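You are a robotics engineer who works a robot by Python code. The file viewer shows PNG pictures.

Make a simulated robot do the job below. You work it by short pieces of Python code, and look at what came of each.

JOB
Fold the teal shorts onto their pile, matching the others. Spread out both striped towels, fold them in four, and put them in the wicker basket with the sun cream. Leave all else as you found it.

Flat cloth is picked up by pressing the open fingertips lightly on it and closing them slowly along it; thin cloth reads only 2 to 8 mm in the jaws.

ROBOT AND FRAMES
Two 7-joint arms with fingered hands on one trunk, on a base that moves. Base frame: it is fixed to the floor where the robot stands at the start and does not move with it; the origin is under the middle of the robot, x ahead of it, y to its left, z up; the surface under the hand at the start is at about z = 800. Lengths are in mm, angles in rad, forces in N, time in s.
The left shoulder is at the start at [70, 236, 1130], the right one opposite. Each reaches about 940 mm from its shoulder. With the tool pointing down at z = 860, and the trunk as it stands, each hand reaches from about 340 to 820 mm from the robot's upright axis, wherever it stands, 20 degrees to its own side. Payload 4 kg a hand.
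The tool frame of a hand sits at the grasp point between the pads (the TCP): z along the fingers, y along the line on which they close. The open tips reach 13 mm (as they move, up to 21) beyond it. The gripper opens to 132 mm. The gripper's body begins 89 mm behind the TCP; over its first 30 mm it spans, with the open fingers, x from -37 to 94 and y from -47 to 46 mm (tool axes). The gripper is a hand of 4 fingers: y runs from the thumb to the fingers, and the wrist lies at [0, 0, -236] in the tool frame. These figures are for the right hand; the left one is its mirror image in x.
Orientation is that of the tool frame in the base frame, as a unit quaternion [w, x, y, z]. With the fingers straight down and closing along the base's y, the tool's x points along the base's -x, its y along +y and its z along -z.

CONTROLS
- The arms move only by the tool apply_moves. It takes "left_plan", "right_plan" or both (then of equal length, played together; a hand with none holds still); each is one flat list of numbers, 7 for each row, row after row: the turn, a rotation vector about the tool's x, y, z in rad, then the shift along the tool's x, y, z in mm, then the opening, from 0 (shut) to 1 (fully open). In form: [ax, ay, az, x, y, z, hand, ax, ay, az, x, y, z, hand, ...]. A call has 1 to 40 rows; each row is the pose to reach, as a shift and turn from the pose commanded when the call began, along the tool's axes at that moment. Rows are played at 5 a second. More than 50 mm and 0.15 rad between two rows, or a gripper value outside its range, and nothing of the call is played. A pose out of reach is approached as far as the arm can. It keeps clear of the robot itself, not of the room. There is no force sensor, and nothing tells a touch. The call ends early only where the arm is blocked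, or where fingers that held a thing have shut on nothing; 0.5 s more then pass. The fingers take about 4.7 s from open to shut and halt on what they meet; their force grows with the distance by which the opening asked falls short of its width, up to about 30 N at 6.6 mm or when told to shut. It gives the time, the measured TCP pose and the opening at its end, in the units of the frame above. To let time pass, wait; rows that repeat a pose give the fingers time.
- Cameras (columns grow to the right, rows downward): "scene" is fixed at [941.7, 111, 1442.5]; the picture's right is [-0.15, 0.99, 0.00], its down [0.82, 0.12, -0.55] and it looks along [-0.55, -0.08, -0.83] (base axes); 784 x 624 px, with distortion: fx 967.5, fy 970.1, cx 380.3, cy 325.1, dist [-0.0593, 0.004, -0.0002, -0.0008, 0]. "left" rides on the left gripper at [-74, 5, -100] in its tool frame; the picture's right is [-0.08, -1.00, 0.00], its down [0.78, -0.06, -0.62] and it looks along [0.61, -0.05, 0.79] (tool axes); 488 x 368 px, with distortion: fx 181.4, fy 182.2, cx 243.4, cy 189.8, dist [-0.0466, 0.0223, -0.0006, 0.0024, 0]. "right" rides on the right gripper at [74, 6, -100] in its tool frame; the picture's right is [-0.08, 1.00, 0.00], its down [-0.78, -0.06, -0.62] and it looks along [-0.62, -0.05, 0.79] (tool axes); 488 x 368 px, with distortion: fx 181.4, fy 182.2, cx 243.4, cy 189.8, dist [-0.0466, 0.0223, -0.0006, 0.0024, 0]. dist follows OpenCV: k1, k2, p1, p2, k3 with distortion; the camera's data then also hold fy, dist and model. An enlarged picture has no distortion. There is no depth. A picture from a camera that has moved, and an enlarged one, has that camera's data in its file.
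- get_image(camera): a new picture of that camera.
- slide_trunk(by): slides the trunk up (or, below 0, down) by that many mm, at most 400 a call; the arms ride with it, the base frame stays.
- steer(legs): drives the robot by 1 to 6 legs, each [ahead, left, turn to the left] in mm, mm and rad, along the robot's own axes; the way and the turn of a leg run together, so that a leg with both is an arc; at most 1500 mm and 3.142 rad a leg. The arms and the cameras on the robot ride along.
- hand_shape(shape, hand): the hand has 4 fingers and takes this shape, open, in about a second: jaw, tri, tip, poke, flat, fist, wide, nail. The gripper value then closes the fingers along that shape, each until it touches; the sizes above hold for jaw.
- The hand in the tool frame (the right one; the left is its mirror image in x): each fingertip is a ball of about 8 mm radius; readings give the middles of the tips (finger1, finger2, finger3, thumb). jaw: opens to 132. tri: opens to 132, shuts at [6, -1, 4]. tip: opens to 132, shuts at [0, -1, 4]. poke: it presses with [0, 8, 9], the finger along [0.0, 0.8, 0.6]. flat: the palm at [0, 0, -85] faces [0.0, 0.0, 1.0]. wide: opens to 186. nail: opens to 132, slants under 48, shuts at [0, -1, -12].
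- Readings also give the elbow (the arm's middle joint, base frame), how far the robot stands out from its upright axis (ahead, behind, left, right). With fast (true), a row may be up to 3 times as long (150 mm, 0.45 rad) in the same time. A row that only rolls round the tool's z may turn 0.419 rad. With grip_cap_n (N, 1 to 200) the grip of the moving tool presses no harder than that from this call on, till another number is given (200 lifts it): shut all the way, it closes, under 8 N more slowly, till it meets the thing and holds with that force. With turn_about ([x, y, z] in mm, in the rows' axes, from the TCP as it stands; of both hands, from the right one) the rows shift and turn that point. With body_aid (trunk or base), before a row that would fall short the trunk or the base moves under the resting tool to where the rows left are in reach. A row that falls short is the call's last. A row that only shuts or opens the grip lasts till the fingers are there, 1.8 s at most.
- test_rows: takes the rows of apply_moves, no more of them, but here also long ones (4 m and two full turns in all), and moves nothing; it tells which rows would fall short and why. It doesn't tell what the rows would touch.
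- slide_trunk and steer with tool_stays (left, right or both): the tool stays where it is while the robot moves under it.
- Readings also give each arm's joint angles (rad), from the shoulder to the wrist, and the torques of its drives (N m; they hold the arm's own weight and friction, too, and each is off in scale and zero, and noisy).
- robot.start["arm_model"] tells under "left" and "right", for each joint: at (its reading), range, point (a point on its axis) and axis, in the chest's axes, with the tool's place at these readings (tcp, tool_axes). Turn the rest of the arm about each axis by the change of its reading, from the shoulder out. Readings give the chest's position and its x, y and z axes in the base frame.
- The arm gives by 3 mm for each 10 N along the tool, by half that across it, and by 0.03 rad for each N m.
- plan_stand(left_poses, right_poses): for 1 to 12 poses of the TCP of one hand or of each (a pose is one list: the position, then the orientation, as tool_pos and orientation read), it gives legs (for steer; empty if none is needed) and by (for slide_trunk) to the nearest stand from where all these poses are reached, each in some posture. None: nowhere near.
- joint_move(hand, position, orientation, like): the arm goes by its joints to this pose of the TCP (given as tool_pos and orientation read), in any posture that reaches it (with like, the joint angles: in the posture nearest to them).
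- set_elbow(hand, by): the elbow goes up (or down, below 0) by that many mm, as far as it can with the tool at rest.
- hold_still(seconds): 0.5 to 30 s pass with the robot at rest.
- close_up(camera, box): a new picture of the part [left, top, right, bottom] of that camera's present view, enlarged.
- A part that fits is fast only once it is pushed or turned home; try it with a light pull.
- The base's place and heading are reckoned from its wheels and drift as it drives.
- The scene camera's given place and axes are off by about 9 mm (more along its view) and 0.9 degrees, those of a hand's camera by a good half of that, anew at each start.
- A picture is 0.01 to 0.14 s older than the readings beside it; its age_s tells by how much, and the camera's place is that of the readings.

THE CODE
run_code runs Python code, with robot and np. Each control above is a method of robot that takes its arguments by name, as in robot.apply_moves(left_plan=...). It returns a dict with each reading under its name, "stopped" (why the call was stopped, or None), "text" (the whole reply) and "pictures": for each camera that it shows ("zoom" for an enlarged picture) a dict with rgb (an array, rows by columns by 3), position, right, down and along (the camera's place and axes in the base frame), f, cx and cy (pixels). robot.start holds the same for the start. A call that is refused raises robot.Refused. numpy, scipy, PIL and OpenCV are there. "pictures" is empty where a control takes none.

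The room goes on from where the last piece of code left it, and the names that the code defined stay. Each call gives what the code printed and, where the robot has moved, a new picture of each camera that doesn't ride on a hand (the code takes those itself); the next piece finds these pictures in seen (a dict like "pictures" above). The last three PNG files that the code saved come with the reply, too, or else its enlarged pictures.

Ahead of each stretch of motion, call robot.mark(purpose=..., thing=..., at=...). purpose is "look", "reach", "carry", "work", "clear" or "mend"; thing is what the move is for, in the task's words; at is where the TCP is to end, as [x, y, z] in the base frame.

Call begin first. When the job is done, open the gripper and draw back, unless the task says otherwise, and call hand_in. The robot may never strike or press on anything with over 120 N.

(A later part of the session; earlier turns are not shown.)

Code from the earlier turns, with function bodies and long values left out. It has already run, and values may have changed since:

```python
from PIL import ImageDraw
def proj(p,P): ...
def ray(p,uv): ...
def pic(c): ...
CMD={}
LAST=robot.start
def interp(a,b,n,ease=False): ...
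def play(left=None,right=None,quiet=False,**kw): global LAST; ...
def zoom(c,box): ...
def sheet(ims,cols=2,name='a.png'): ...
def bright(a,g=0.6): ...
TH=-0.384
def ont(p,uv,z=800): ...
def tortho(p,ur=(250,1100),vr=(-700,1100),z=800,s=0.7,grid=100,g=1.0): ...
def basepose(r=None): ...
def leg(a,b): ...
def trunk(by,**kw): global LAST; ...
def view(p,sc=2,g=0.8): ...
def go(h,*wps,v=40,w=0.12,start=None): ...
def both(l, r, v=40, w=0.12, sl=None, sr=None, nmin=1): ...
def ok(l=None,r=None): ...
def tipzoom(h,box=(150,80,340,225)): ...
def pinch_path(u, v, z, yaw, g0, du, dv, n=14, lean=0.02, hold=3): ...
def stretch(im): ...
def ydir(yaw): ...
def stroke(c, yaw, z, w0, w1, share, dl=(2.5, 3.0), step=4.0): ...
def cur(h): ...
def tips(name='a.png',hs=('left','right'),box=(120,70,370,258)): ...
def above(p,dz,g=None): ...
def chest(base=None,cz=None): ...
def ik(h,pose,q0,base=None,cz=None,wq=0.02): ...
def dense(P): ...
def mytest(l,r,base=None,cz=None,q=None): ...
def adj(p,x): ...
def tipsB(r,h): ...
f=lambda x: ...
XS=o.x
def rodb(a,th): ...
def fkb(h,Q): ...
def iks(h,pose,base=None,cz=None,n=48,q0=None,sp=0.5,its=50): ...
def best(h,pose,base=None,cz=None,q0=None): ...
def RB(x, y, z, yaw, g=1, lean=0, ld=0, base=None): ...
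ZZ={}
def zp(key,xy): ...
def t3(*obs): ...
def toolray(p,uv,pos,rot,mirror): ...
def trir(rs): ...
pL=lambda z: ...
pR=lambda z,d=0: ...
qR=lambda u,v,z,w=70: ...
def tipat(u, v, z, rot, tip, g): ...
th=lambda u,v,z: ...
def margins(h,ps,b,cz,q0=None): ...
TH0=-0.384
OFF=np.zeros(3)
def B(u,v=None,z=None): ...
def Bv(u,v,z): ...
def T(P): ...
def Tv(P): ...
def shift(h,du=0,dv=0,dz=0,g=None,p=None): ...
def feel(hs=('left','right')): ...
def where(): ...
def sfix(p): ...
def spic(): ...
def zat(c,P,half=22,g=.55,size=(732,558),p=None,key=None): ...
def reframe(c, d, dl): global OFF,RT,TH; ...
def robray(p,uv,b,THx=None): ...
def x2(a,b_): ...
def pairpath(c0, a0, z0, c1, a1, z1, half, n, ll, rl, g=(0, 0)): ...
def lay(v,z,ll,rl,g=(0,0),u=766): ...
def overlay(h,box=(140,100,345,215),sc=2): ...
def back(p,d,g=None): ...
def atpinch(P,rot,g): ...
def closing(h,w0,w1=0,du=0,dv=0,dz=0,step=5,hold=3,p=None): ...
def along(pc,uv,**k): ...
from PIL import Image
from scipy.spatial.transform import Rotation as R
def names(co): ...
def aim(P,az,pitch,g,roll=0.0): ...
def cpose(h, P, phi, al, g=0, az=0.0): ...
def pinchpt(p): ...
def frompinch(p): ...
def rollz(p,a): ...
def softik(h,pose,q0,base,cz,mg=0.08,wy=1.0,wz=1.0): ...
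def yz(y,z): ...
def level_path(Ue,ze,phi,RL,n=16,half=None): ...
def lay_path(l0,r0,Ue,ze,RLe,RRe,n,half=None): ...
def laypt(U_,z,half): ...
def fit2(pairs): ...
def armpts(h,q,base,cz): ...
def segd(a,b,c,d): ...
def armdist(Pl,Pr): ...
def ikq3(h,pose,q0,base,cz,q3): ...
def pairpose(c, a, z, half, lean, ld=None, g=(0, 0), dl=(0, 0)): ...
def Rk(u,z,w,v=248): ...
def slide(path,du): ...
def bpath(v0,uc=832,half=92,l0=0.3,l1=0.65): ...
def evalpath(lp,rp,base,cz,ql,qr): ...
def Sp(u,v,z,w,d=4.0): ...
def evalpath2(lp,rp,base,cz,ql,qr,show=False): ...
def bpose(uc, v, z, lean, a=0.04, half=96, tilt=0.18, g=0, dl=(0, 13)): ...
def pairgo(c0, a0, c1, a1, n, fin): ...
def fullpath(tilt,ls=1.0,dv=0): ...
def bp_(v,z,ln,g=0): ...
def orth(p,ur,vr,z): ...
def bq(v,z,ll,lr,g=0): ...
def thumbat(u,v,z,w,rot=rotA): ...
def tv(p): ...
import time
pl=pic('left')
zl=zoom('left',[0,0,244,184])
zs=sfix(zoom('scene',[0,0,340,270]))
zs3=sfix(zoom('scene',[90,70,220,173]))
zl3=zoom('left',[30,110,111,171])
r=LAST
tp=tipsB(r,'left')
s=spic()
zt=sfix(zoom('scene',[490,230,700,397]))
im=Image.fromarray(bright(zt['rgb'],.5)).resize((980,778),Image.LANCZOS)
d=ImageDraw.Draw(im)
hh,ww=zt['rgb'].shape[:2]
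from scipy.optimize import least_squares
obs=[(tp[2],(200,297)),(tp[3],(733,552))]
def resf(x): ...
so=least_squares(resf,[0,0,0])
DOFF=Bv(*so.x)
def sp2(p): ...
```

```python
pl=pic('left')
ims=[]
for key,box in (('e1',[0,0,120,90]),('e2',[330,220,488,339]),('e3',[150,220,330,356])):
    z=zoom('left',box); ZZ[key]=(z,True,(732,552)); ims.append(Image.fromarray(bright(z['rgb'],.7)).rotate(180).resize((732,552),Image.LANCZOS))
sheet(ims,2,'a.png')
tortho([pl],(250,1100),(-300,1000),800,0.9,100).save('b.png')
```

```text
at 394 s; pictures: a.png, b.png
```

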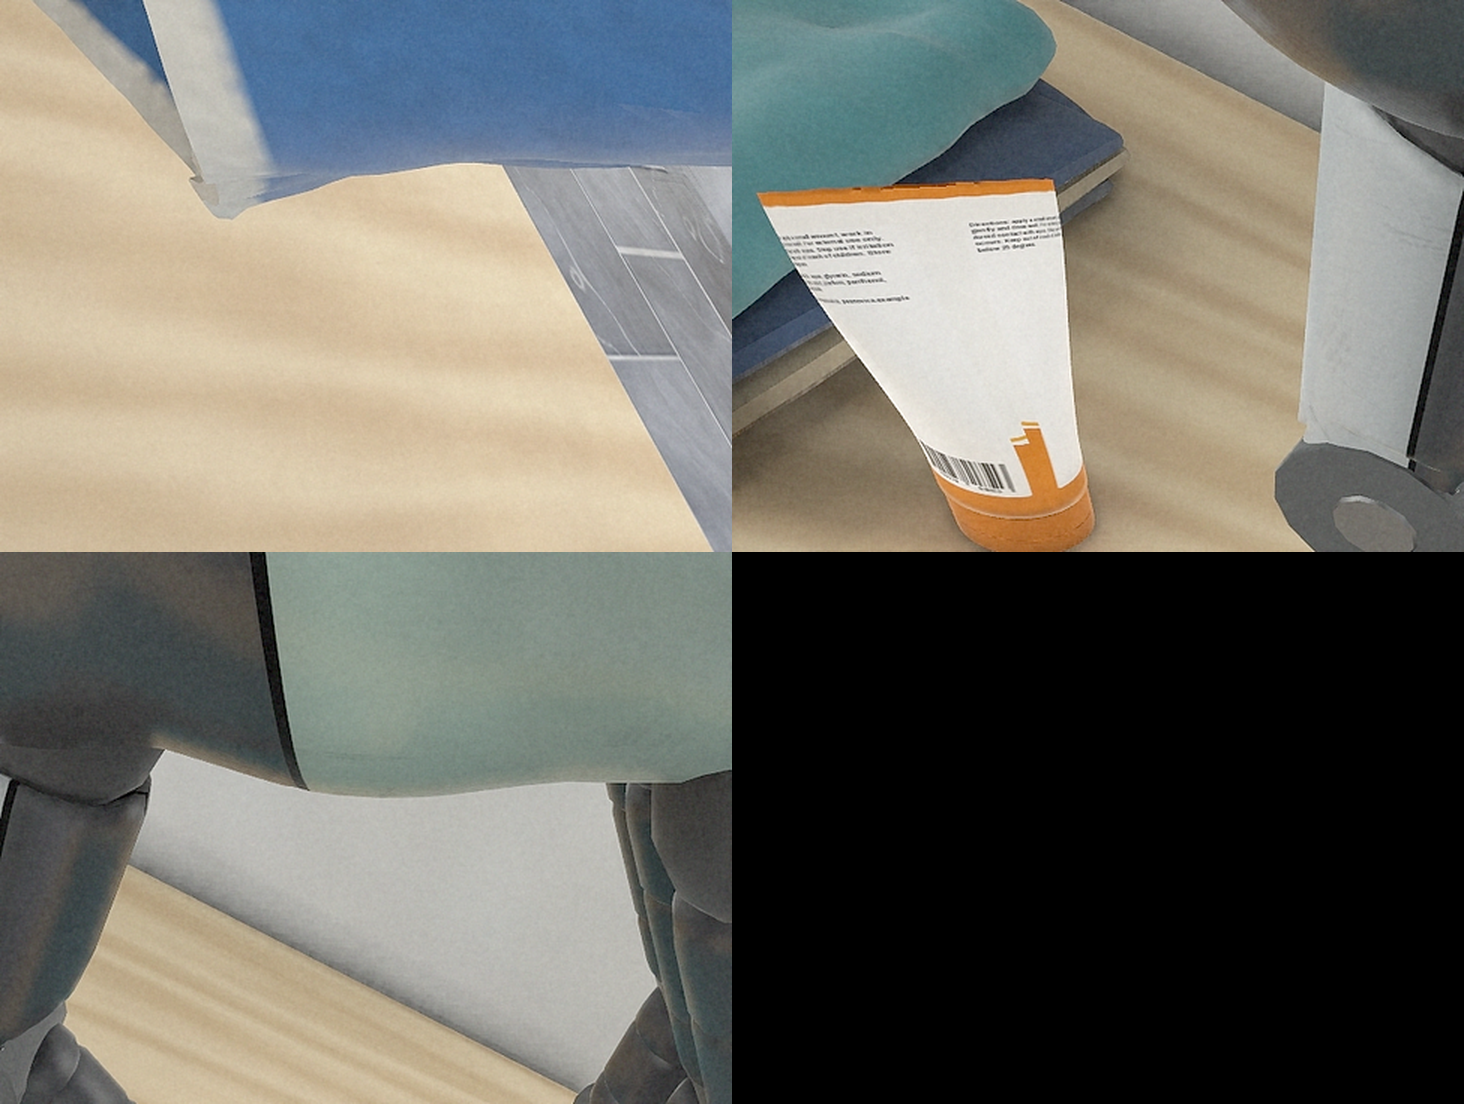

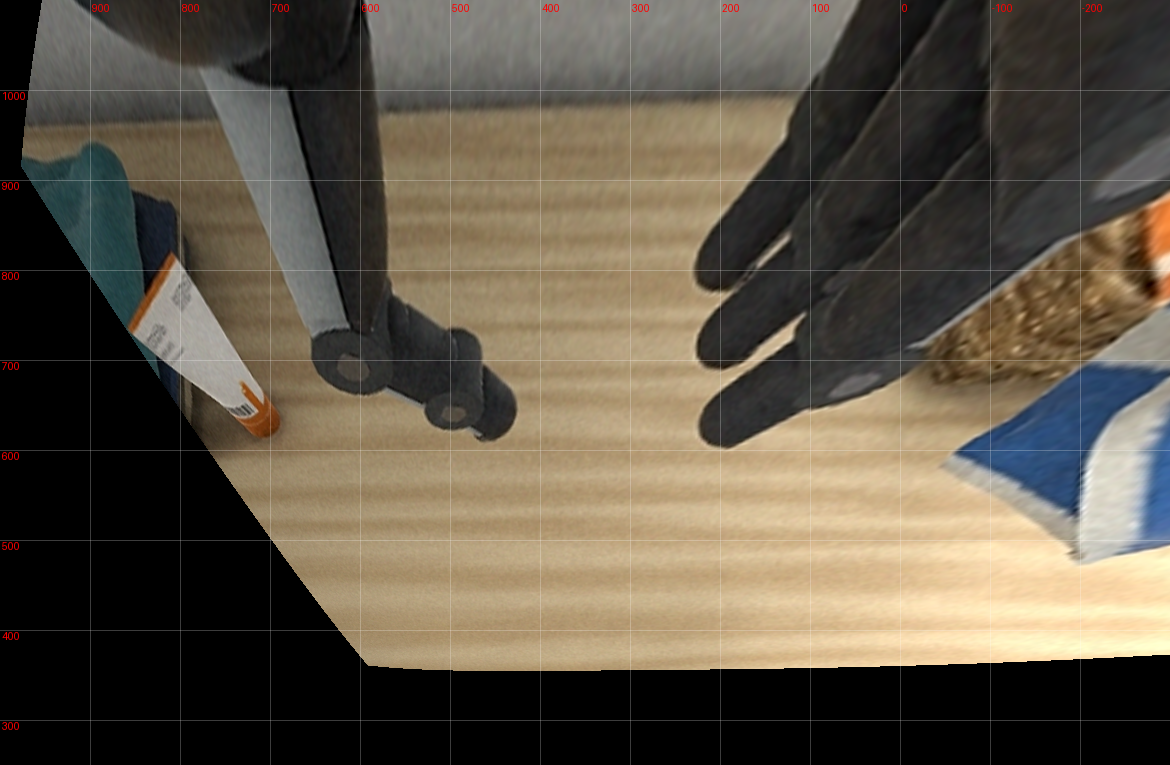

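```python
print(TH,TH0,OFF,XS)
pts=[ont(*zp('e2',(1100-732,18))),ont(*zp('e2',(1315-732,130))),ont(*zp('e3',(135,868-552))),ont(*zp('e3',(575,1096-552)))]
print(pts)
print([ont(*zp('e1',(503,167))),ont(*zp('e1',(713,548)))])
```

```text
-0.354 -0.384 [ 2.67862282 -3.23509041  0.        ] [ 5.51689225 16.77201148 12.4266564   0.00431232  0.015006   -0.00187558]
[array([[965.4, 871.5, 800. ]]), array([[967.6, 760.2, 800. ]]), array([[973.9, 574.6, 800. ]]), array([[985.6, 116.9, 800. ]])]
[array([[ 530.1, -539. ,  800. ]]), array([[ 367.5, -554.5,  800. ]])]
at 394 s; pictures: none, as the robot has not moved
```

```python
TH=-0.354+0.03; RT=R.from_rotvec([0,0,TH])
zraw=zoom('scene',[490,230,700,397])
def resf(x):
    global OFF
    OFF=np.array([x[0],x[1],0.]); z=sfix(zraw); out=[]
    for p,(a,b) in obs:
        u,v=proj(z,p)[0]; out+=[u*980/ww-a,v*778/hh-b]
    return out
so=least_squares(resf,[0,0]); OFF=np.array([so.x[0],so.x[1],0.]); print(OFF,so.fun)
where(); print(basepose())
ZZ['s1']=(sfix(zoom('scene',[60,20,320,226])),False,(980,778)); ZZ['s2']=(sfix(zoom('scene',[0,0,340,270])),False,(980,778)); ZZ['s3']=(sfix(zoom('scene',[90,70,220,173])),False,(980,778))
for nm,a,b in [('M mid stripe low',(400,310),(1622,72)),('M mid stripe up',(490,178),(1672,25)),('M low stripe low',(186,560),(1512,215)),('M low stripe up',(200,503),(1540,178)),('bottom',(340,690),(1432,303)),('fold',(858,385),(1620,512))]:
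    print(nm,t3(('s2',a),('l2',(b[0]-980,b[1]))))
for a,b in [((408,500),(1350,365)),((497,480),(1340,455)),((632,528),(1243,497)),((778,537),(1205,555)),((380,470),(1400,338))]:
    print(t3(('s1',a),('l1',b)))
pts=[ont(*zp('e2',(1100-732,18))),ont(*zp('e2',(1315-732,130))),ont(*zp('e3',(135,868-552))),ont(*zp('e3',(575,1096-552)))]
print(pts)
```

```text
[-8.25796563 26.75421887  0.        ] [-6.0652747   4.99244871  6.30181115 -5.51512616]
left [ 522.   429.9 1054.5] w 51.5 z axis [-0.01 -0.48 -0.88] y axis [-0.01 -0.88  0.48]
right [ 545.2  138.7 1545.6] w 0.0 z axis [ 0.68 -0.12 -0.73] y axis [0.27 0.96 0.1 ]
[-14.60132422 267.3053014    0.007     ]
M mid stripe low (array([ 572.8,  179.4, 1079.3]), array([23., 23.]))
M mid stripe up (array([ 566.4,  202.8, 1108.5]), array([28.8, 28.8]))
M low stripe low (array([575.3,  91.6, 977.2]), array([12.7, 12.7]))
M low stripe up (array([ 579.2,  109.4, 1005.2]), array([15.5, 15.5]))
bottom (array([549.2,  96.1, 919.4]), array([3.7, 3.7]))
fold (array([ 463.4,  200.4, 1012.6]), array([1.9, 1.9]))
(array([ 552.1,  172. , 1047.8]), array([4.8, 4.8]))
(array([ 536.7,  176.2, 1041.4]), array([4.5, 4.5]))
(array([ 527.8,  194.7, 1032.2]), array([4.6, 4.6]))
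(array([ 515.4,  214.1, 1030.8]), array([3.6, 3.6]))
(array([ 554.9,  170.5, 1056.1]), array([4.7, 4.7]))
[array([[1011. ,  817.2,  800. ]]), array([[1009.9,  705.8,  800. ]]), array([[1010.6,  520.2,  800. ]]), array([[1008.5,   62.3,  800. ]])]
at 394 s; pictures: 1294_zoom.png, 1295_zoom.png, 1296_zoom.png
```

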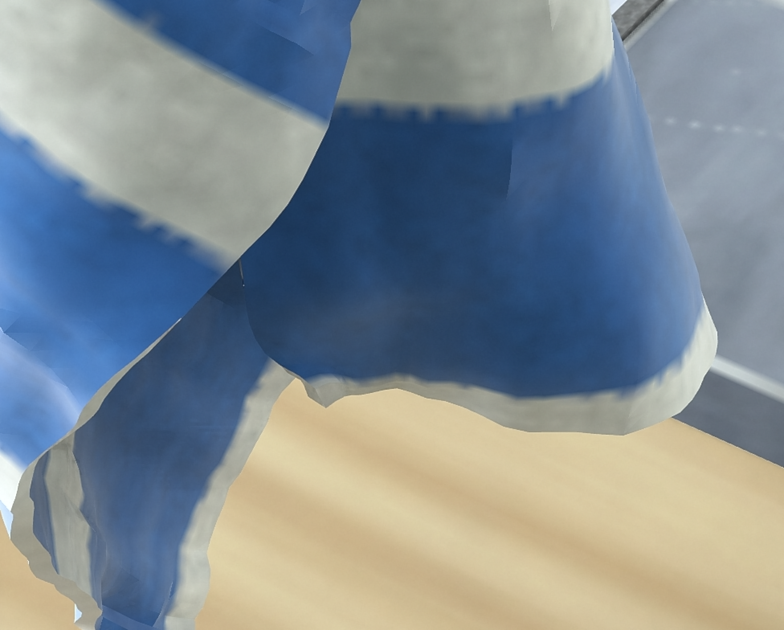

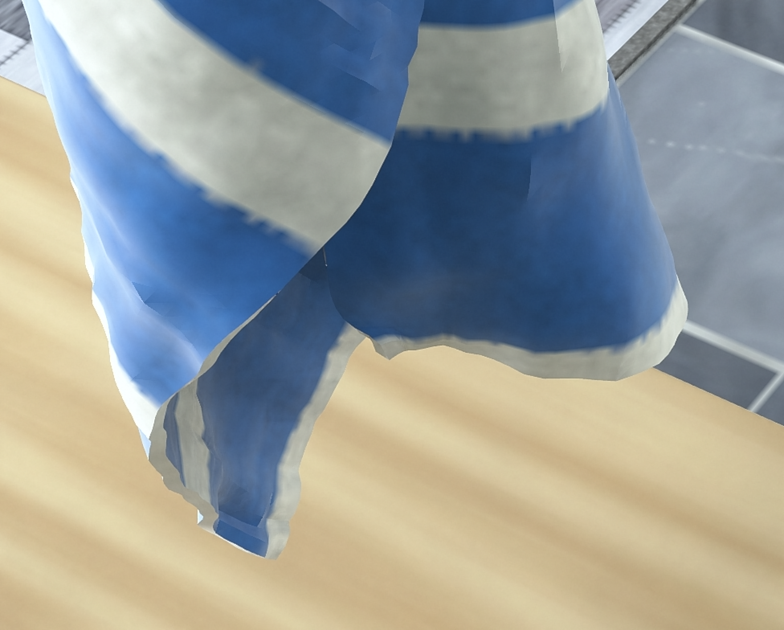

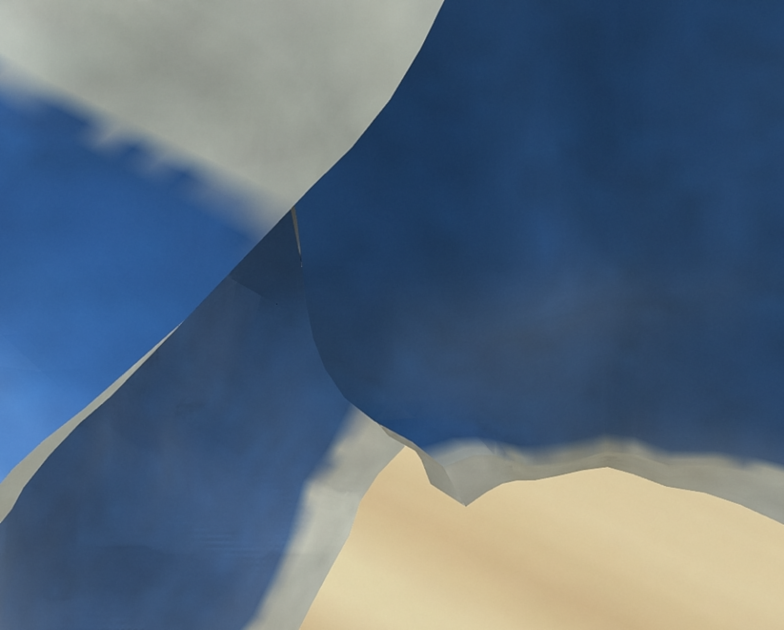

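```python
for nm,a,b in [('M s2 low',(186,560),(1622,72)),('M s2 up',(200,503),(1672,25)),('M s1 low',(262,632),(1512,215)),('M s1 up',(238,605),(1540,178))]:
    print(nm,t3(('s2',a),('l2',(b[0]-980,b[1]))))
pl=pic('left')
zl=zoom('left',[0,100,150,213]); ZZ['l4']=(zl,True,(976,736))
Image.fromarray(bright(zl['rgb'],.6)).rotate(180).resize((976,736),Image.LANCZOS).save('a.png')
for nm,a in [('M s3 low',(400,310)),('M s3 up',(490,178)),('L',(408,320)),('L2',(440,395))]:
    print(nm,[along(*zp('s2',a),z=z) for z in (1080,1120,1160,1200)])
```

```text
M s2 low (array([ 606.3,  139.8, 1049.1]), array([2.4, 2.4]))
M s2 up (array([ 608.9,  154.3, 1074.7]), array([3., 3.]))
M s1 low (array([575. , 110.4, 977. ]), array([3.2, 3.2]))
M s1 up (array([583.7, 117.7, 998. ]), array([4., 4.]))
M s3 low [array([ 549.4,  154.9, 1080. ]), array([ 579.4,  188.9, 1120. ]), array([ 609.4,  222.9, 1160. ]), array([ 639.4,  256.9, 1200. ])]
M s3 up [array([ 509.2,  146.2, 1080. ]), array([ 543.5,  181.1, 1120. ]), array([ 577.7,  216. , 1160. ]), array([ 612. ,  250.9, 1200. ])]
L [array([ 550.8,  158. , 1080. ]), array([ 580.6,  191.7, 1120. ]), array([ 610.5,  225.3, 1160. ]), array([ 640.3,  259. , 1200. ])]
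L2 [array([ 564.1,  176.2, 1080. ]), array([ 592.5,  207.9, 1120. ]), array([ 620.9,  239.6, 1160. ]), array([ 649.4,  271.3, 1200. ])]
at 394 s; pictures: a.png
```

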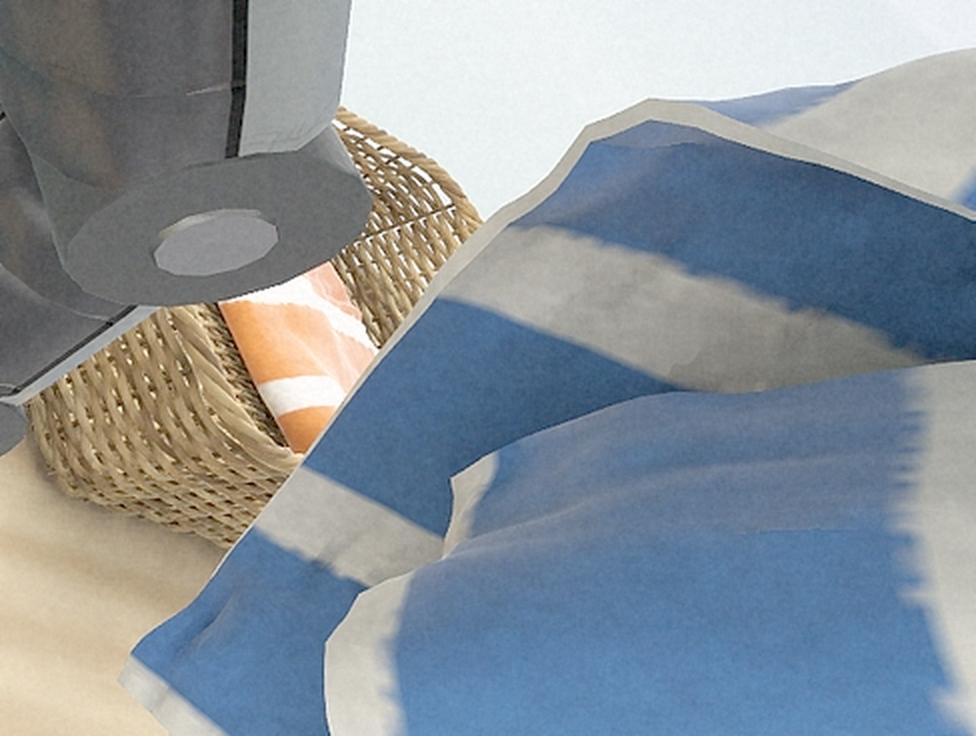

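```python
def spin(p,a,c=None):
    c=pinchpt(p) if c is None else c; Q=R.from_rotvec([0,0,a]); return (c+Q.apply(p[0]-c),Q*p[1],p[2])
base=basepose(); cz=LAST['chest position'][2]
r0=CMD['right']; c0=pinchpt(r0); print(T(c0))
G0=aim((537,176,1066),np.radians(188),-0.15,40/132)
ql0=np.array(LAST['left_joint angles']); qr0=np.array(LAST['right_joint angles'])
for a in (1.2,1.4,1.6,1.8,2.0):
    rp=[spin(r0,a*i/8) for i in range(1,9)]
    G=spin(G0,a,c0); pre=back(G,110)
    lp=interp(CMD['left'],pre,8)+interp(pre,G,3); rp+=[rp[-1]]*3
    print(a,np.round(T(G[0])),evalpath2(lp,rp,base,cz,ql0,qr0),best('left',G)[:2],best('right',rp[-1])[:2])
```

```text
[ 548.53532288  138.1429384  1541.95724699]
1.2 [ 509.  141. 1066.] [0.0, 0.0, 580.67, 0.69, 1.76, 417.34] (0.63, array([ 0.89,  0.23, -1.61,  0.85,  0.  ,  1.22, -0.67])) (0.44, array([ 2.53,  0.86, -1.9 ,  1.74, -0.99,  0.69,  0.4 ]))
1.4 [ 509.  133. 1066.] [0.0, 0.0, 580.19, 1.09, 1.66, 418.57] (0.74, array([ 0.79,  0.34, -1.52,  1.1 ,  0.05,  0.94, -0.71])) (0.47, array([ 2.5 ,  0.82, -1.93,  1.63, -0.98,  0.86,  0.18]))
1.6 [ 511.  126. 1066.] [0.0, 0.0, 577.74, 1.24, 1.54, 419.94] (0.79, array([ 0.71,  0.39, -1.5 ,  1.26,  0.2 ,  0.69, -0.72])) (0.48, array([ 2.48,  0.75, -1.99,  1.49, -0.99,  1.04, -0.06]))
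1.8 [ 514.  118. 1066.] [0.0, 0.0, 574.71, 1.35, 1.41, 421.45] (0.79, array([ 0.63,  0.39, -1.51,  1.37,  0.37,  0.47, -0.75])) (0.46, array([ 2.48,  0.63, -2.11,  1.34, -1.01,  1.26, -0.32]))
2.0 [ 519.  112. 1066.] [0.0, 0.0, 571.12, 1.4, 1.28, 373.6] (0.75, array([ 0.56,  0.35, -1.52,  1.42,  0.52,  0.27, -0.83])) (0.26, array([ 2.49,  0.47, -2.3 ,  1.17, -1.01,  1.53, -0.61]))
at 394 s; pictures: none, as the robot has not moved
```

```python
def curve3(k1,c1,k2,c2,bias=None):
    c2=np.array(c2,float); tt=np.linspace(0,len(c2)-1,200); d2=np.c_[np.interp(tt,range(len(c2)),c2[:,0]),np.interp(tt,range(len(c2)),c2[:,1])]
    for a in c1:
        res=[]
        z1,u1=zp(k1,a); r1=ray(z1,u1)[0]; o1=np.array(z1['position'])+(bias if bias is not None else 0)
        for b in d2:
            z2,u2=zp(k2,b); r2=ray(z2,u2)[0]; o2=np.array(z2['position'])
            n=np.cross(r1,r2); n/=np.linalg.norm(n); e=(o2-o1)@n
            t=np.linalg.lstsq(np.c_[r1,-r2],o2-o1,rcond=None)[0]
            res.append((abs(e),T(o2+r2*t[1]),b))
        e,X,b=min(res,key=lambda x:x[0]); print(a,np.round(X,1),round(e,1),np.round(b))
z1,u1=zp('s3',(583,624)); z2,u2=zp('l3',(348,381)); r1=ray(z1,u1)[0]; r2=ray(z2,u2)[0]; n=np.cross(r1,r2); n/=np.linalg.norm(n); bias=n*((np.array(z2['position'])-z1['position'])@n); print(Tv(bias))
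Lc=[(348,381),(410,341),(500,298),(600,265),(700,233),(760,224),(870,226),(970,215)]
curve3('s3',[(583,624),(540,598),(515,553),(470,520),(430,488),(395,425),(378,330),(367,260)],'l3',Lc,bias)
Hc=[(348,381),(352,420),(345,470),(332,527),(290,542),(240,565),(180,592),(120,680),(118,735)]
curve3('s3',[(625,598),(668,592),(759,577),(835,600),(975,645)],'l3',Hc,bias)
```

```text
[ 5.00519564  4.00352478 -6.48367489]
(583, 624) [ 554.8  174.  1044.4] 0.0 [348. 381.]
(540, 598) [ 556.8  172.3 1048.1] 0.0 [385. 357.]
(515, 553) [ 558.4  172.5 1054.3] 0.1 [440. 327.]
(470, 520) [ 560.   170.5 1058.3] 0.0 [485. 305.]
(430, 488) [ 561.2  168.4 1061.8] 0.1 [525. 290.]
(395, 425) [ 562.   167.4 1068.4] 0.1 [599. 265.]
(378, 330) [ 561.9  168.2 1078.3] 0.0 [709. 232.]
(367, 260) [ 560.7  167.7 1083.9] 0.0 [787. 224.]
(625, 598) [ 548.3  172.4 1040.7] 0.0 [348. 448.]
(668, 592) [ 546.4  175.2 1041.2] 0.0 [347. 458.]
(759, 577) [ 539.4  178.3 1038.3] 0.0 [333. 521.]
(835, 600) [ 536.7  183.4 1036.1] 0.0 [296. 540.]
(975, 645) [ 532.2  193.  1032.1] 0.0 [224. 572.]
at 394 s; pictures: none, as the robot has not moved
```

```python
SP=1.4
G0=aim((542,173,1062),np.radians(188),-0.2,40/132); G=spin(G0,SP,c0); print(np.round(T(G[0])))
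pre=(G[0]+G[1].apply([0,15,-155]),G[1],G[2])
n=20
lp=interp(CMD['left'],pre,n,True)
rp=[spin(r0,SP*(0.5*t+0.5*t*t*(3-2*t))) for t in np.arange(1,15)/14]; rp+=[rp[-1]]*(n-14)
print(np.round(T(pre[0])),ok(lp,rp))
robot.mark(purpose='reach',thing='blue striped towel, second corner',at=[float(x) for x in G[0]])
play(lp,rp,quiet=True); where()
time.sleep(3)
pl=pic('left'); view(pl).save('a.png')
```

```text
[ 513.  138. 1062.]
[ 503.  290. 1031.] True
left [ 502.7  288.5 1031.4] w 40.1 z axis [-0.03 -0.98  0.2 ] y axis [-1.    0.03  0.  ]
right [ 548.   133.4 1545.5] w 0.0 z axis [ 0.23  0.65 -0.73] y axis [-0.9   0.43  0.1 ]
at 400 s; pictures: scene, a.png
```

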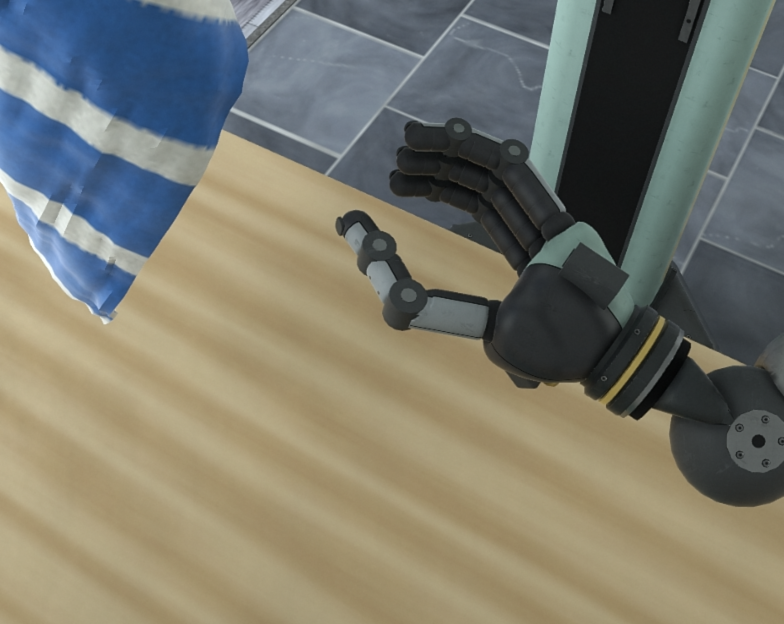

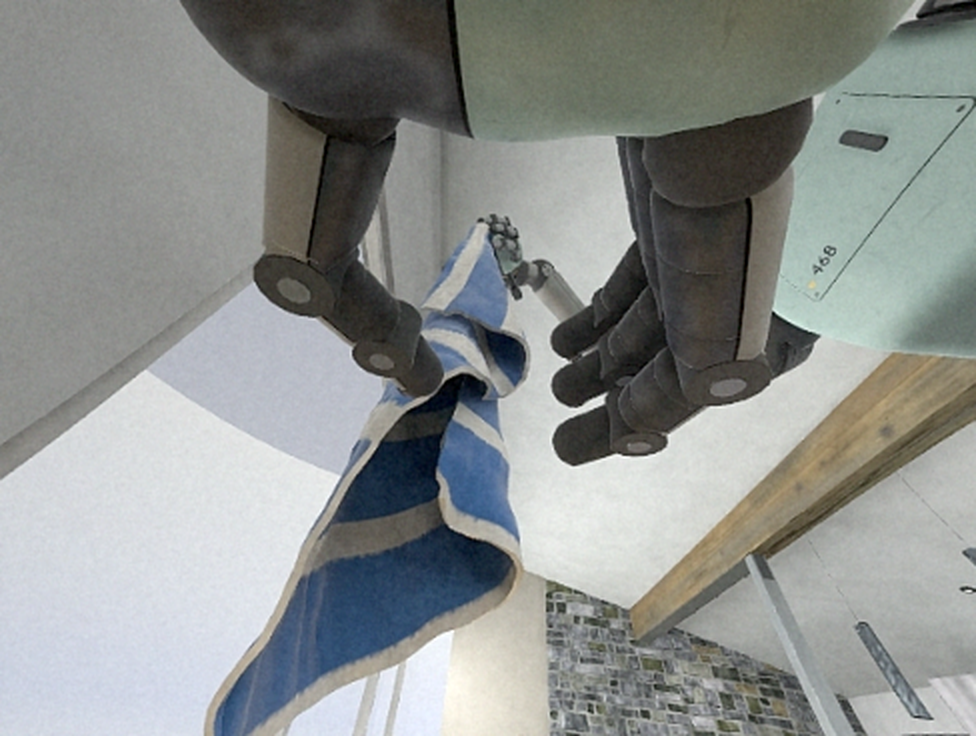

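```python
for i in range(4):
    pl=pic('left'); a=pl['rgb'][:200,200:400].astype(float); m=(a[...,2]-a[...,0]>35)&(a[...,0]<120)
    ys,xs=np.nonzero(m); print(xs.mean().round(2),ys.mean().round(2)); time.sleep(1)
z=zoom('left',[190,50,370,186]); ZZ['A']=(z,True,(976,736))
z2=zoom('left',[225,85,306,146]); ZZ['A2']=(z2,True,(976,736))
sheet([Image.fromarray(bright(q['rgb'],.7)).rotate(180).resize((976,736),Image.LANCZOS) for q in (z,z2)],2,'a.png')
s=spic(); Image.fromarray(s['rgb']).save('s.png')
```

```text
99.43 74.35
98.82 76.0
99.19 74.72
99.21 74.6
at 400 s; pictures: a.png, s.png
```

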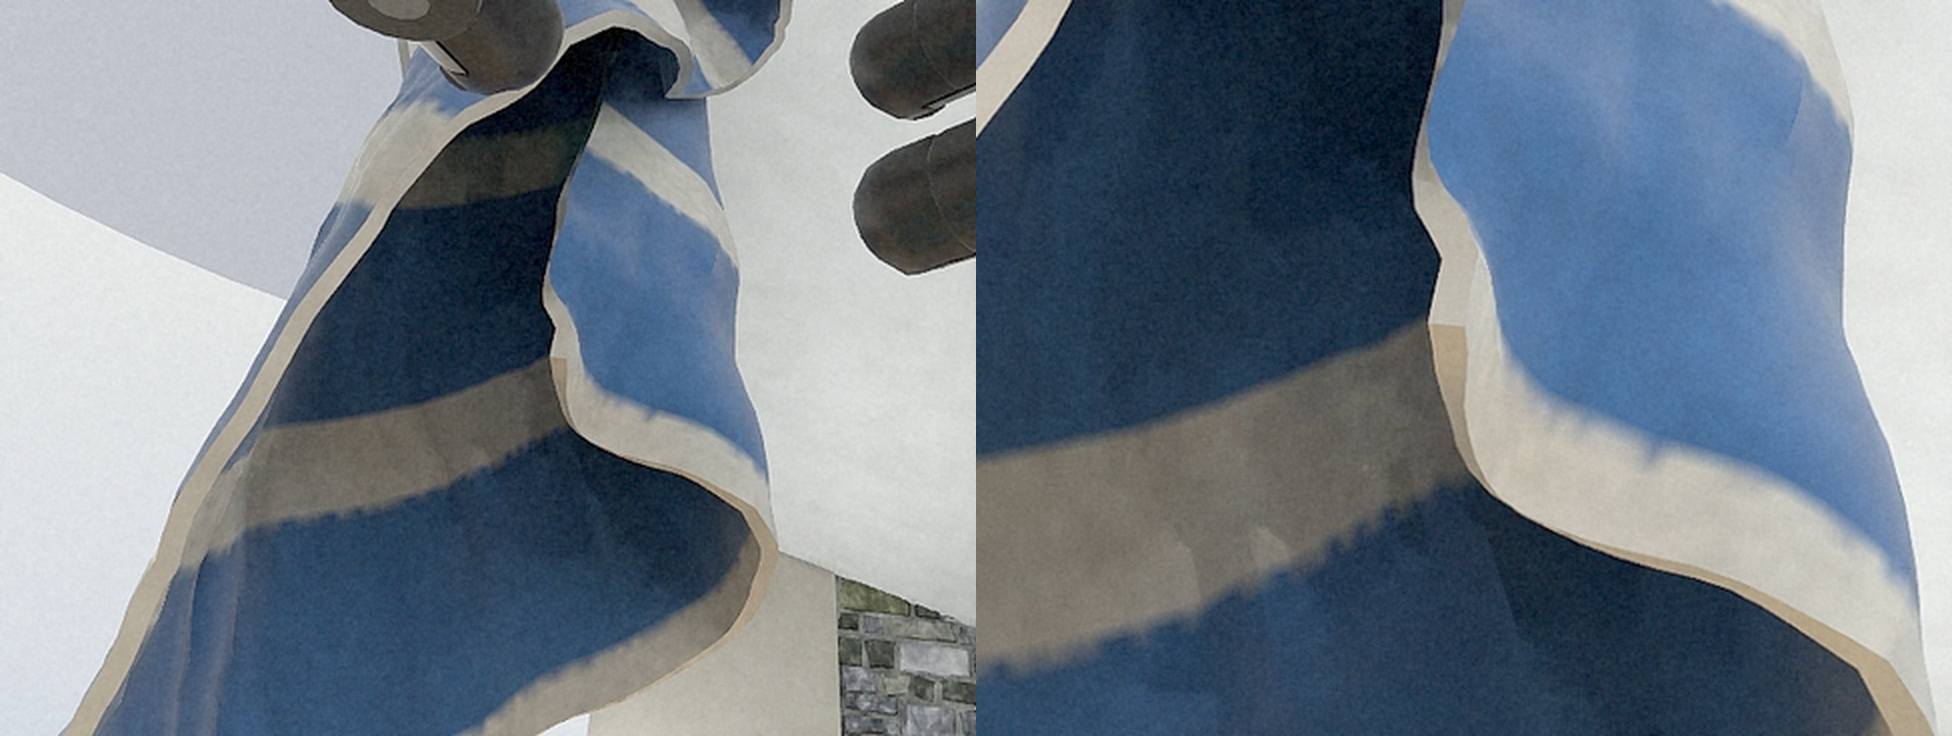

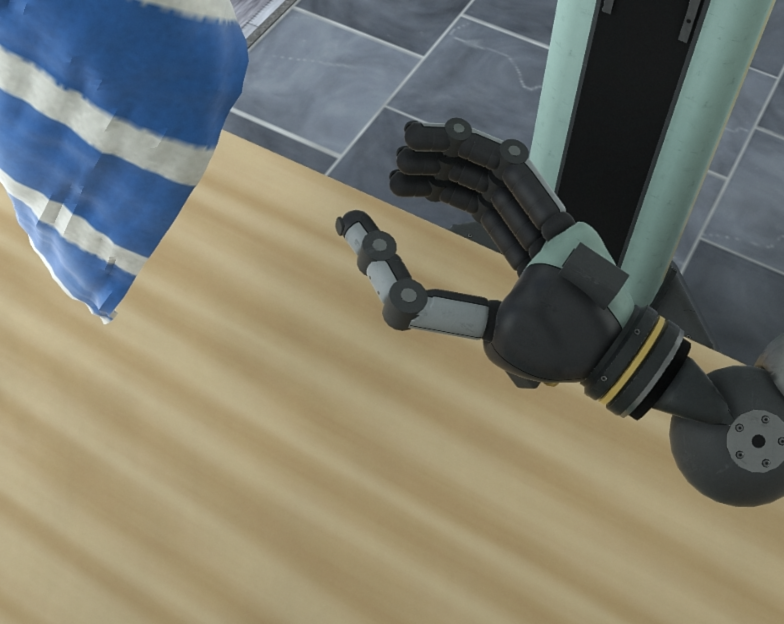

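```python
for nm,a in [('corner',(470,323)),('L20',(446,200)),('bend',(500,470))]:
    print(nm,[along(*zp('A2',a),z=z) for z in (1036,1044,1052,1066)])
print(np.round(T(spin((B(554.8,174,1044.4),G[1],0),SP,c0)[0]),1))
for a in [(165,560),(210,440),(275,350),(350,240),(410,170)]:
    print('M',[along(*zp('A',a),z=z) for z in (1020,1050,1080,1110,1140)])
```

```text
corner [array([ 522.9,  185.4, 1036. ]), array([ 525. ,  169.8, 1044. ]), array([ 527.1,  154.3, 1052. ]), array([ 530.7,  127.1, 1066. ])]
L20 [array([ 524. ,  206.2, 1036. ]), array([ 526.2,  192.4, 1044. ]), array([ 528.4,  178.6, 1052. ]), array([ 532.2,  154.4, 1066. ])]
bend [array([ 521.1,  156. , 1036. ]), array([ 523.1,  138. , 1044. ]), array([ 525.1,  120. , 1052. ]), array([ 528.5,   88.6, 1066. ])]
[ 514.3  150.4 1044.4]
M [array([ 626.6,   89.6, 1020. ]), array([ 674.8,  -16. , 1050. ]), array([ 722.9, -121.7, 1080. ]), array([ 771.1, -227.3, 1110. ]), array([ 819.3, -333. , 1140. ])]
M [array([ 592.4,  168. , 1020. ]), array([ 627.8,   91.7, 1050. ]), array([ 663.2,   15.3, 1080. ]), array([ 698.6,  -61.1, 1110. ]), array([ 734. , -137.4, 1140. ])]
M [array([ 569. ,  209.3, 1020. ]), array([ 595.6,  148.3, 1050. ]), array([ 622.3,   87.4, 1080. ]), array([ 649. ,   26.4, 1110. ]), array([ 675.6,  -34.5, 1140. ])]
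M [array([ 548.7,  246.2, 1020. ]), array([ 567.8,  199. , 1050. ]), array([ 586.9,  151.8, 1080. ]), array([ 605.9,  104.7, 1110. ]), array([ 625. ,   57.5, 1140. ])]
M [array([ 536.8,  264.8, 1020. ]), array([ 551.5,  224.5, 1050. ]), array([ 566.2,  184.3, 1080. ]), array([ 580.8,  144.1, 1110. ]), array([ 595.5,  103.9, 1140. ])]
at 400 s; pictures: none, as the robot has not moved
```

```python
p1=(B(520,218,1052),G[1],G[2])
play(go('left',p1,v=25),quiet=True); time.sleep(1.5)
imB=zat('left',(526,160,1048),half=45,g=.7,size=(976,736),key='B2')
sheet([view(pic('left')),imB],2,'a.png')
```

```text
at 402 s; pictures: scene, a.png
```

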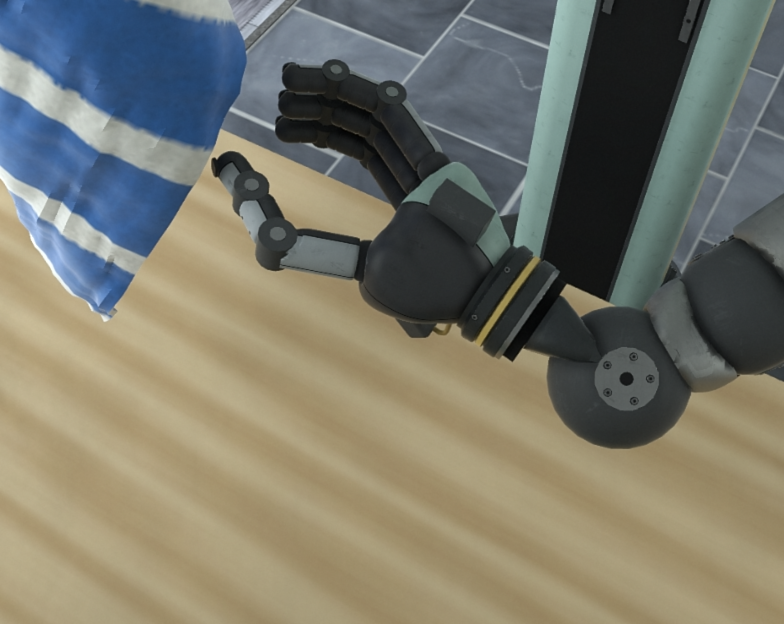

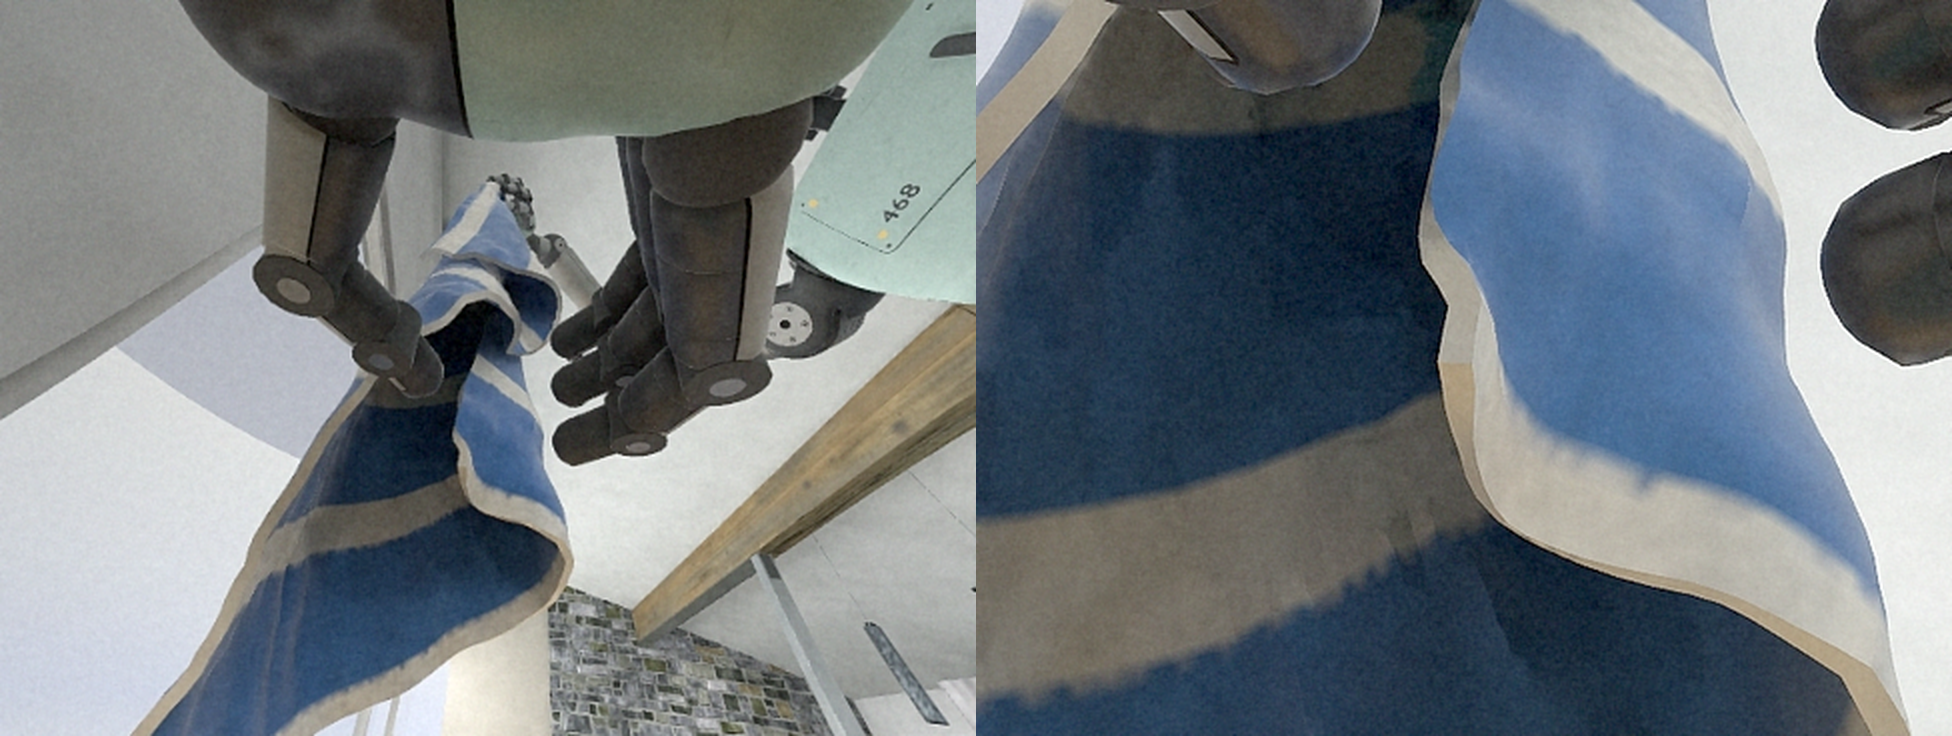

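```python
for nm,a,b in [('corner out',(491,326),(497,364)),('corner in',(452,322),(463,363)),('L1',(465,260),(471,305)),('L2',(437,204),(444,260)),('bend',(520,497),(530,525)),('nick',(678,458),(668,490)),('hem kink',(884,668),(893,667))]:
    X,e=t3(('A2',a),('B2',b)); print(nm,X,e,np.round(CMD['left'][1].inv().apply(B(*X)-np.array(LAST['left_tool_pos'])),1))
pl=pic('left')
# the camera's bias: where the told tips fall in the picture
im=view(pl); d=ImageDraw.Draw(im)
for p in tipsB(LAST,'left'):
    u,v=proj(pl,p)[0]; x,y=(487.5-u)*2-.5,(367.5-v)*2-.5; rr=2*8*181/np.linalg.norm(p-pl['position']); d.ellipse([x-rr,y-rr,x+rr,y+rr],outline='red')
im.save('a.png')
```

```text
corner out [ 525.6  149.  1054.7] [0.1 0.1] [-10.6  -8.5  66.4]
corner in [ 529.8  148.1 1055.1] [0.1 0.1] [-10.4 -12.7  67.2]
L1 [ 529.4  151.7 1060.6] [0.1 0.1] [ -4.3 -12.2  64.8]
L2 [ 533.8  150.  1067.9] [0. 0.] [  2.6 -16.7  67.8]
bend [ 520.3  138.8 1040.8] [0.2 0.2] [-26.3  -3.5  73.8]
nick [ 504.3  133.4 1049.3] [0. 0.] [-19.1  12.3  81.2]
hem kink [ 481.9  148.8 1024. ] [0.4 0.4] [-41.   35.2  61.8]
at 402 s; pictures: a.png
```

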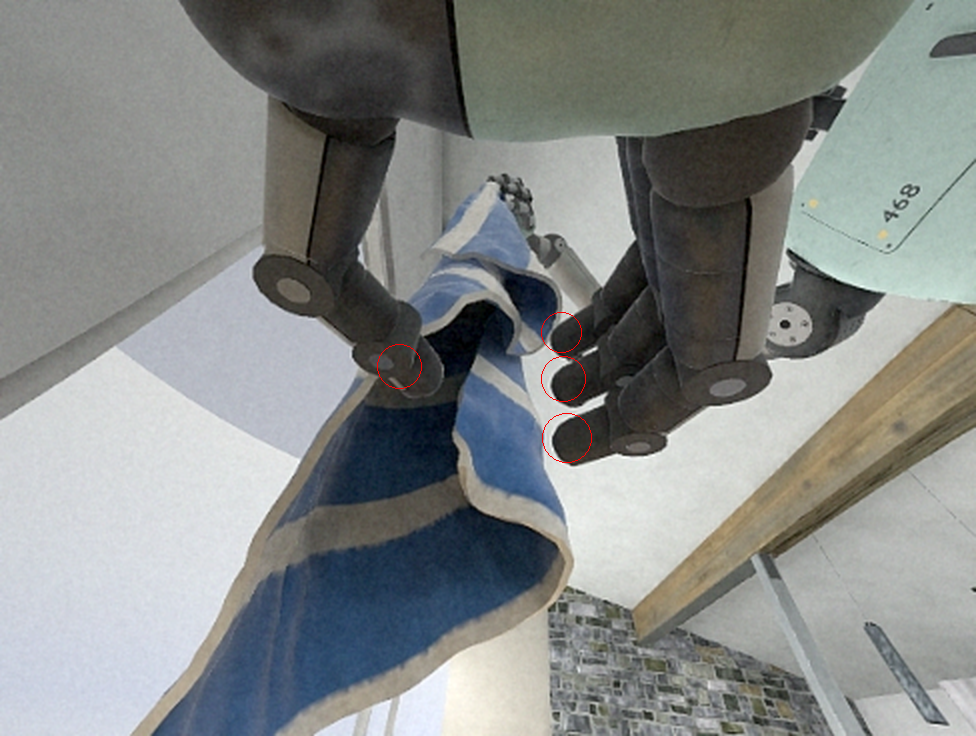

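```python
z=zoom('left',[190,60,390,211]); ZZ['Bw']=(z,True,(976,736))
ia=Image.fromarray(bright(ZZ['A'][0]['rgb'],.55)).rotate(180).resize((976,736),Image.LANCZOS)
ib=Image.fromarray(bright(z['rgb'],.55)).rotate(180).resize((976,736),Image.LANCZOS)
sheet([ia,ib],2,'a.png')
zs=sfix(zoom('scene',[60,0,400,270])); ZZ['s4']=(zs,False,(980,778)); Image.fromarray(bright(zs['rgb'],.6)).resize((980,778),Image.LANCZOS).save('b.png')
```

```text
at 402 s; pictures: a.png, b.png
```

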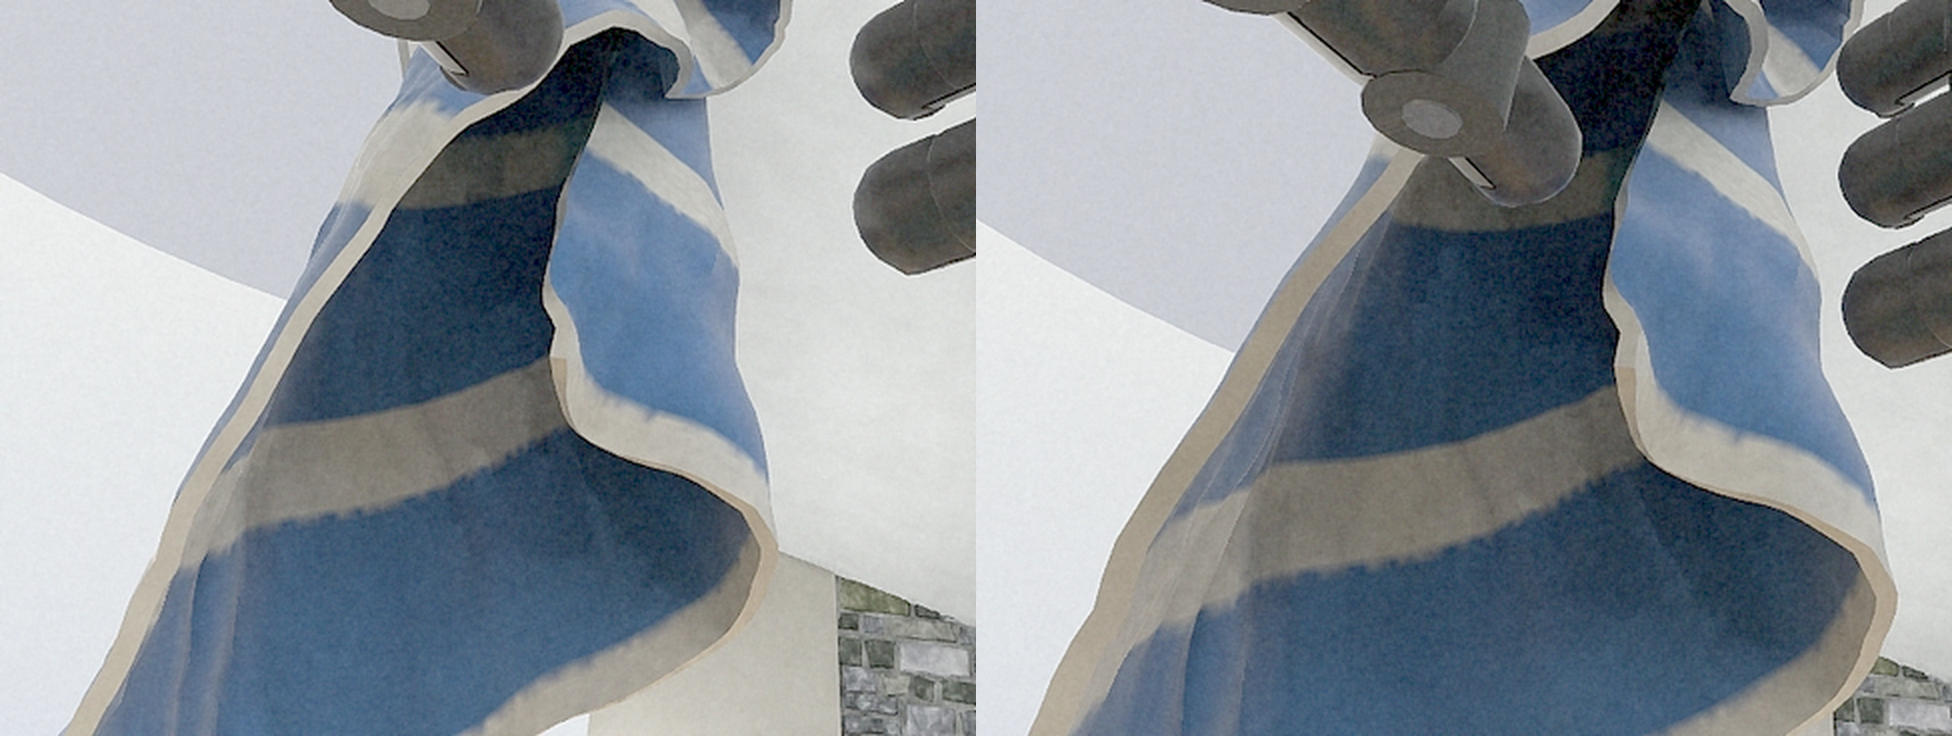

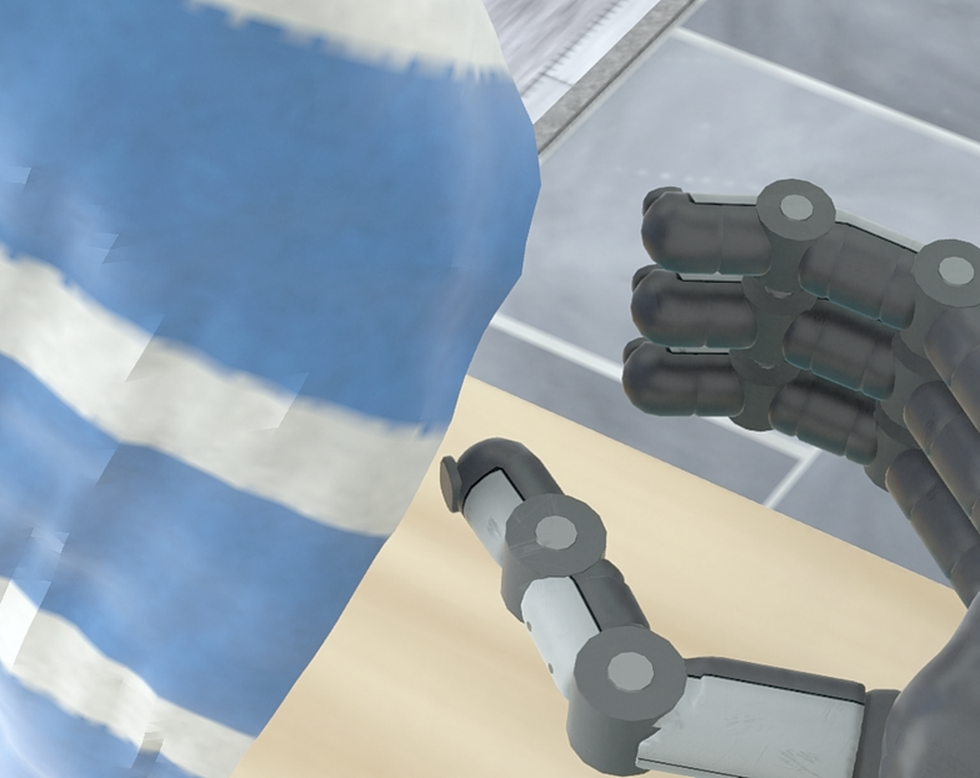

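```python
def tf(X,p=None):
    p=p or CMD['left']; return np.round(p[1].inv().apply(B(*X)-p[0]),1)
for nm,a,b in [('M s2 low',('s4',(388,537)),('Bw',(120,632))),('M s2 up',('s4',(447,430)),('Bw',(150,540))),('M s3 low',('s4',(510,78)),('Bw',(400,165)))]:
    X,e=t3(a,b); print(nm,X,e,tf(X))
for nm,a,b in [('M s2 low',(172,575),(142,645)),('M s2 up',(205,480),(180,535)),('M s3 low',(385,205),(410,185)),('L stripe low',(586,148),(666,145)),('L stripe up',(604,102),(686,105)),('fold apex',(778,547),(920,598)),('corner',(566,359),(659,369)),('inner',(235,530),(268,585))]:
    X,e=t3(('A',a),('Bw',b)); print(nm,X,e,tf(X))
print(np.round([T(p) for p in tipsB(LAST,'left')],1))
```

```text
M s2 low [ 560.4  183.9 1005.4] [24.1 24.1] [-52.2 -41.4  22.9]
M s2 up [ 550.8  191.4 1019.3] [33.9 33.9] [-37.1 -31.6  18.6]
M s3 low [ 541.7  191.7 1097.6] [44.3 44.3] [ 39.6 -22.5  34.2]
M s2 low [593.6 155.9 998.2] [0.6 0.6] [-64.6 -75.5  47.9]
M s2 up [ 590.6  166.1 1011.1] [1.8 1.8] [-50.  -72.2  40.6]
M s3 low [ 573.7  177.1 1073.2] [2.4 2.4] [ 13.  -54.9  42.6]
L stripe low [ 532.   142.  1125.5] [0.4 0.4] [ 57.  -14.4  88.7]
L stripe up [ 529.7  134.6 1151.2] [0.2 0.2] [ 80.7 -12.3 101.1]
fold apex [ 470.6  115.6 1028.8] [0.3 0.3] [-43.4  46.2  97.2]
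corner [ 525.5  149.5 1054. ] [0. 0.] [-11.6  -7.6  67.3]
inner [ 633.3   36.5 1045.4] [0.1 0.1] [ -41.8 -118.9  173. ]
[[ 490.7  208.2 1030.4]
 [ 490.8  211.8 1053.2]
 [ 490.5  215.6 1075.1]
 [ 549.   211.9 1052.5]]
at 402 s; pictures: none, as the robot has not moved
```

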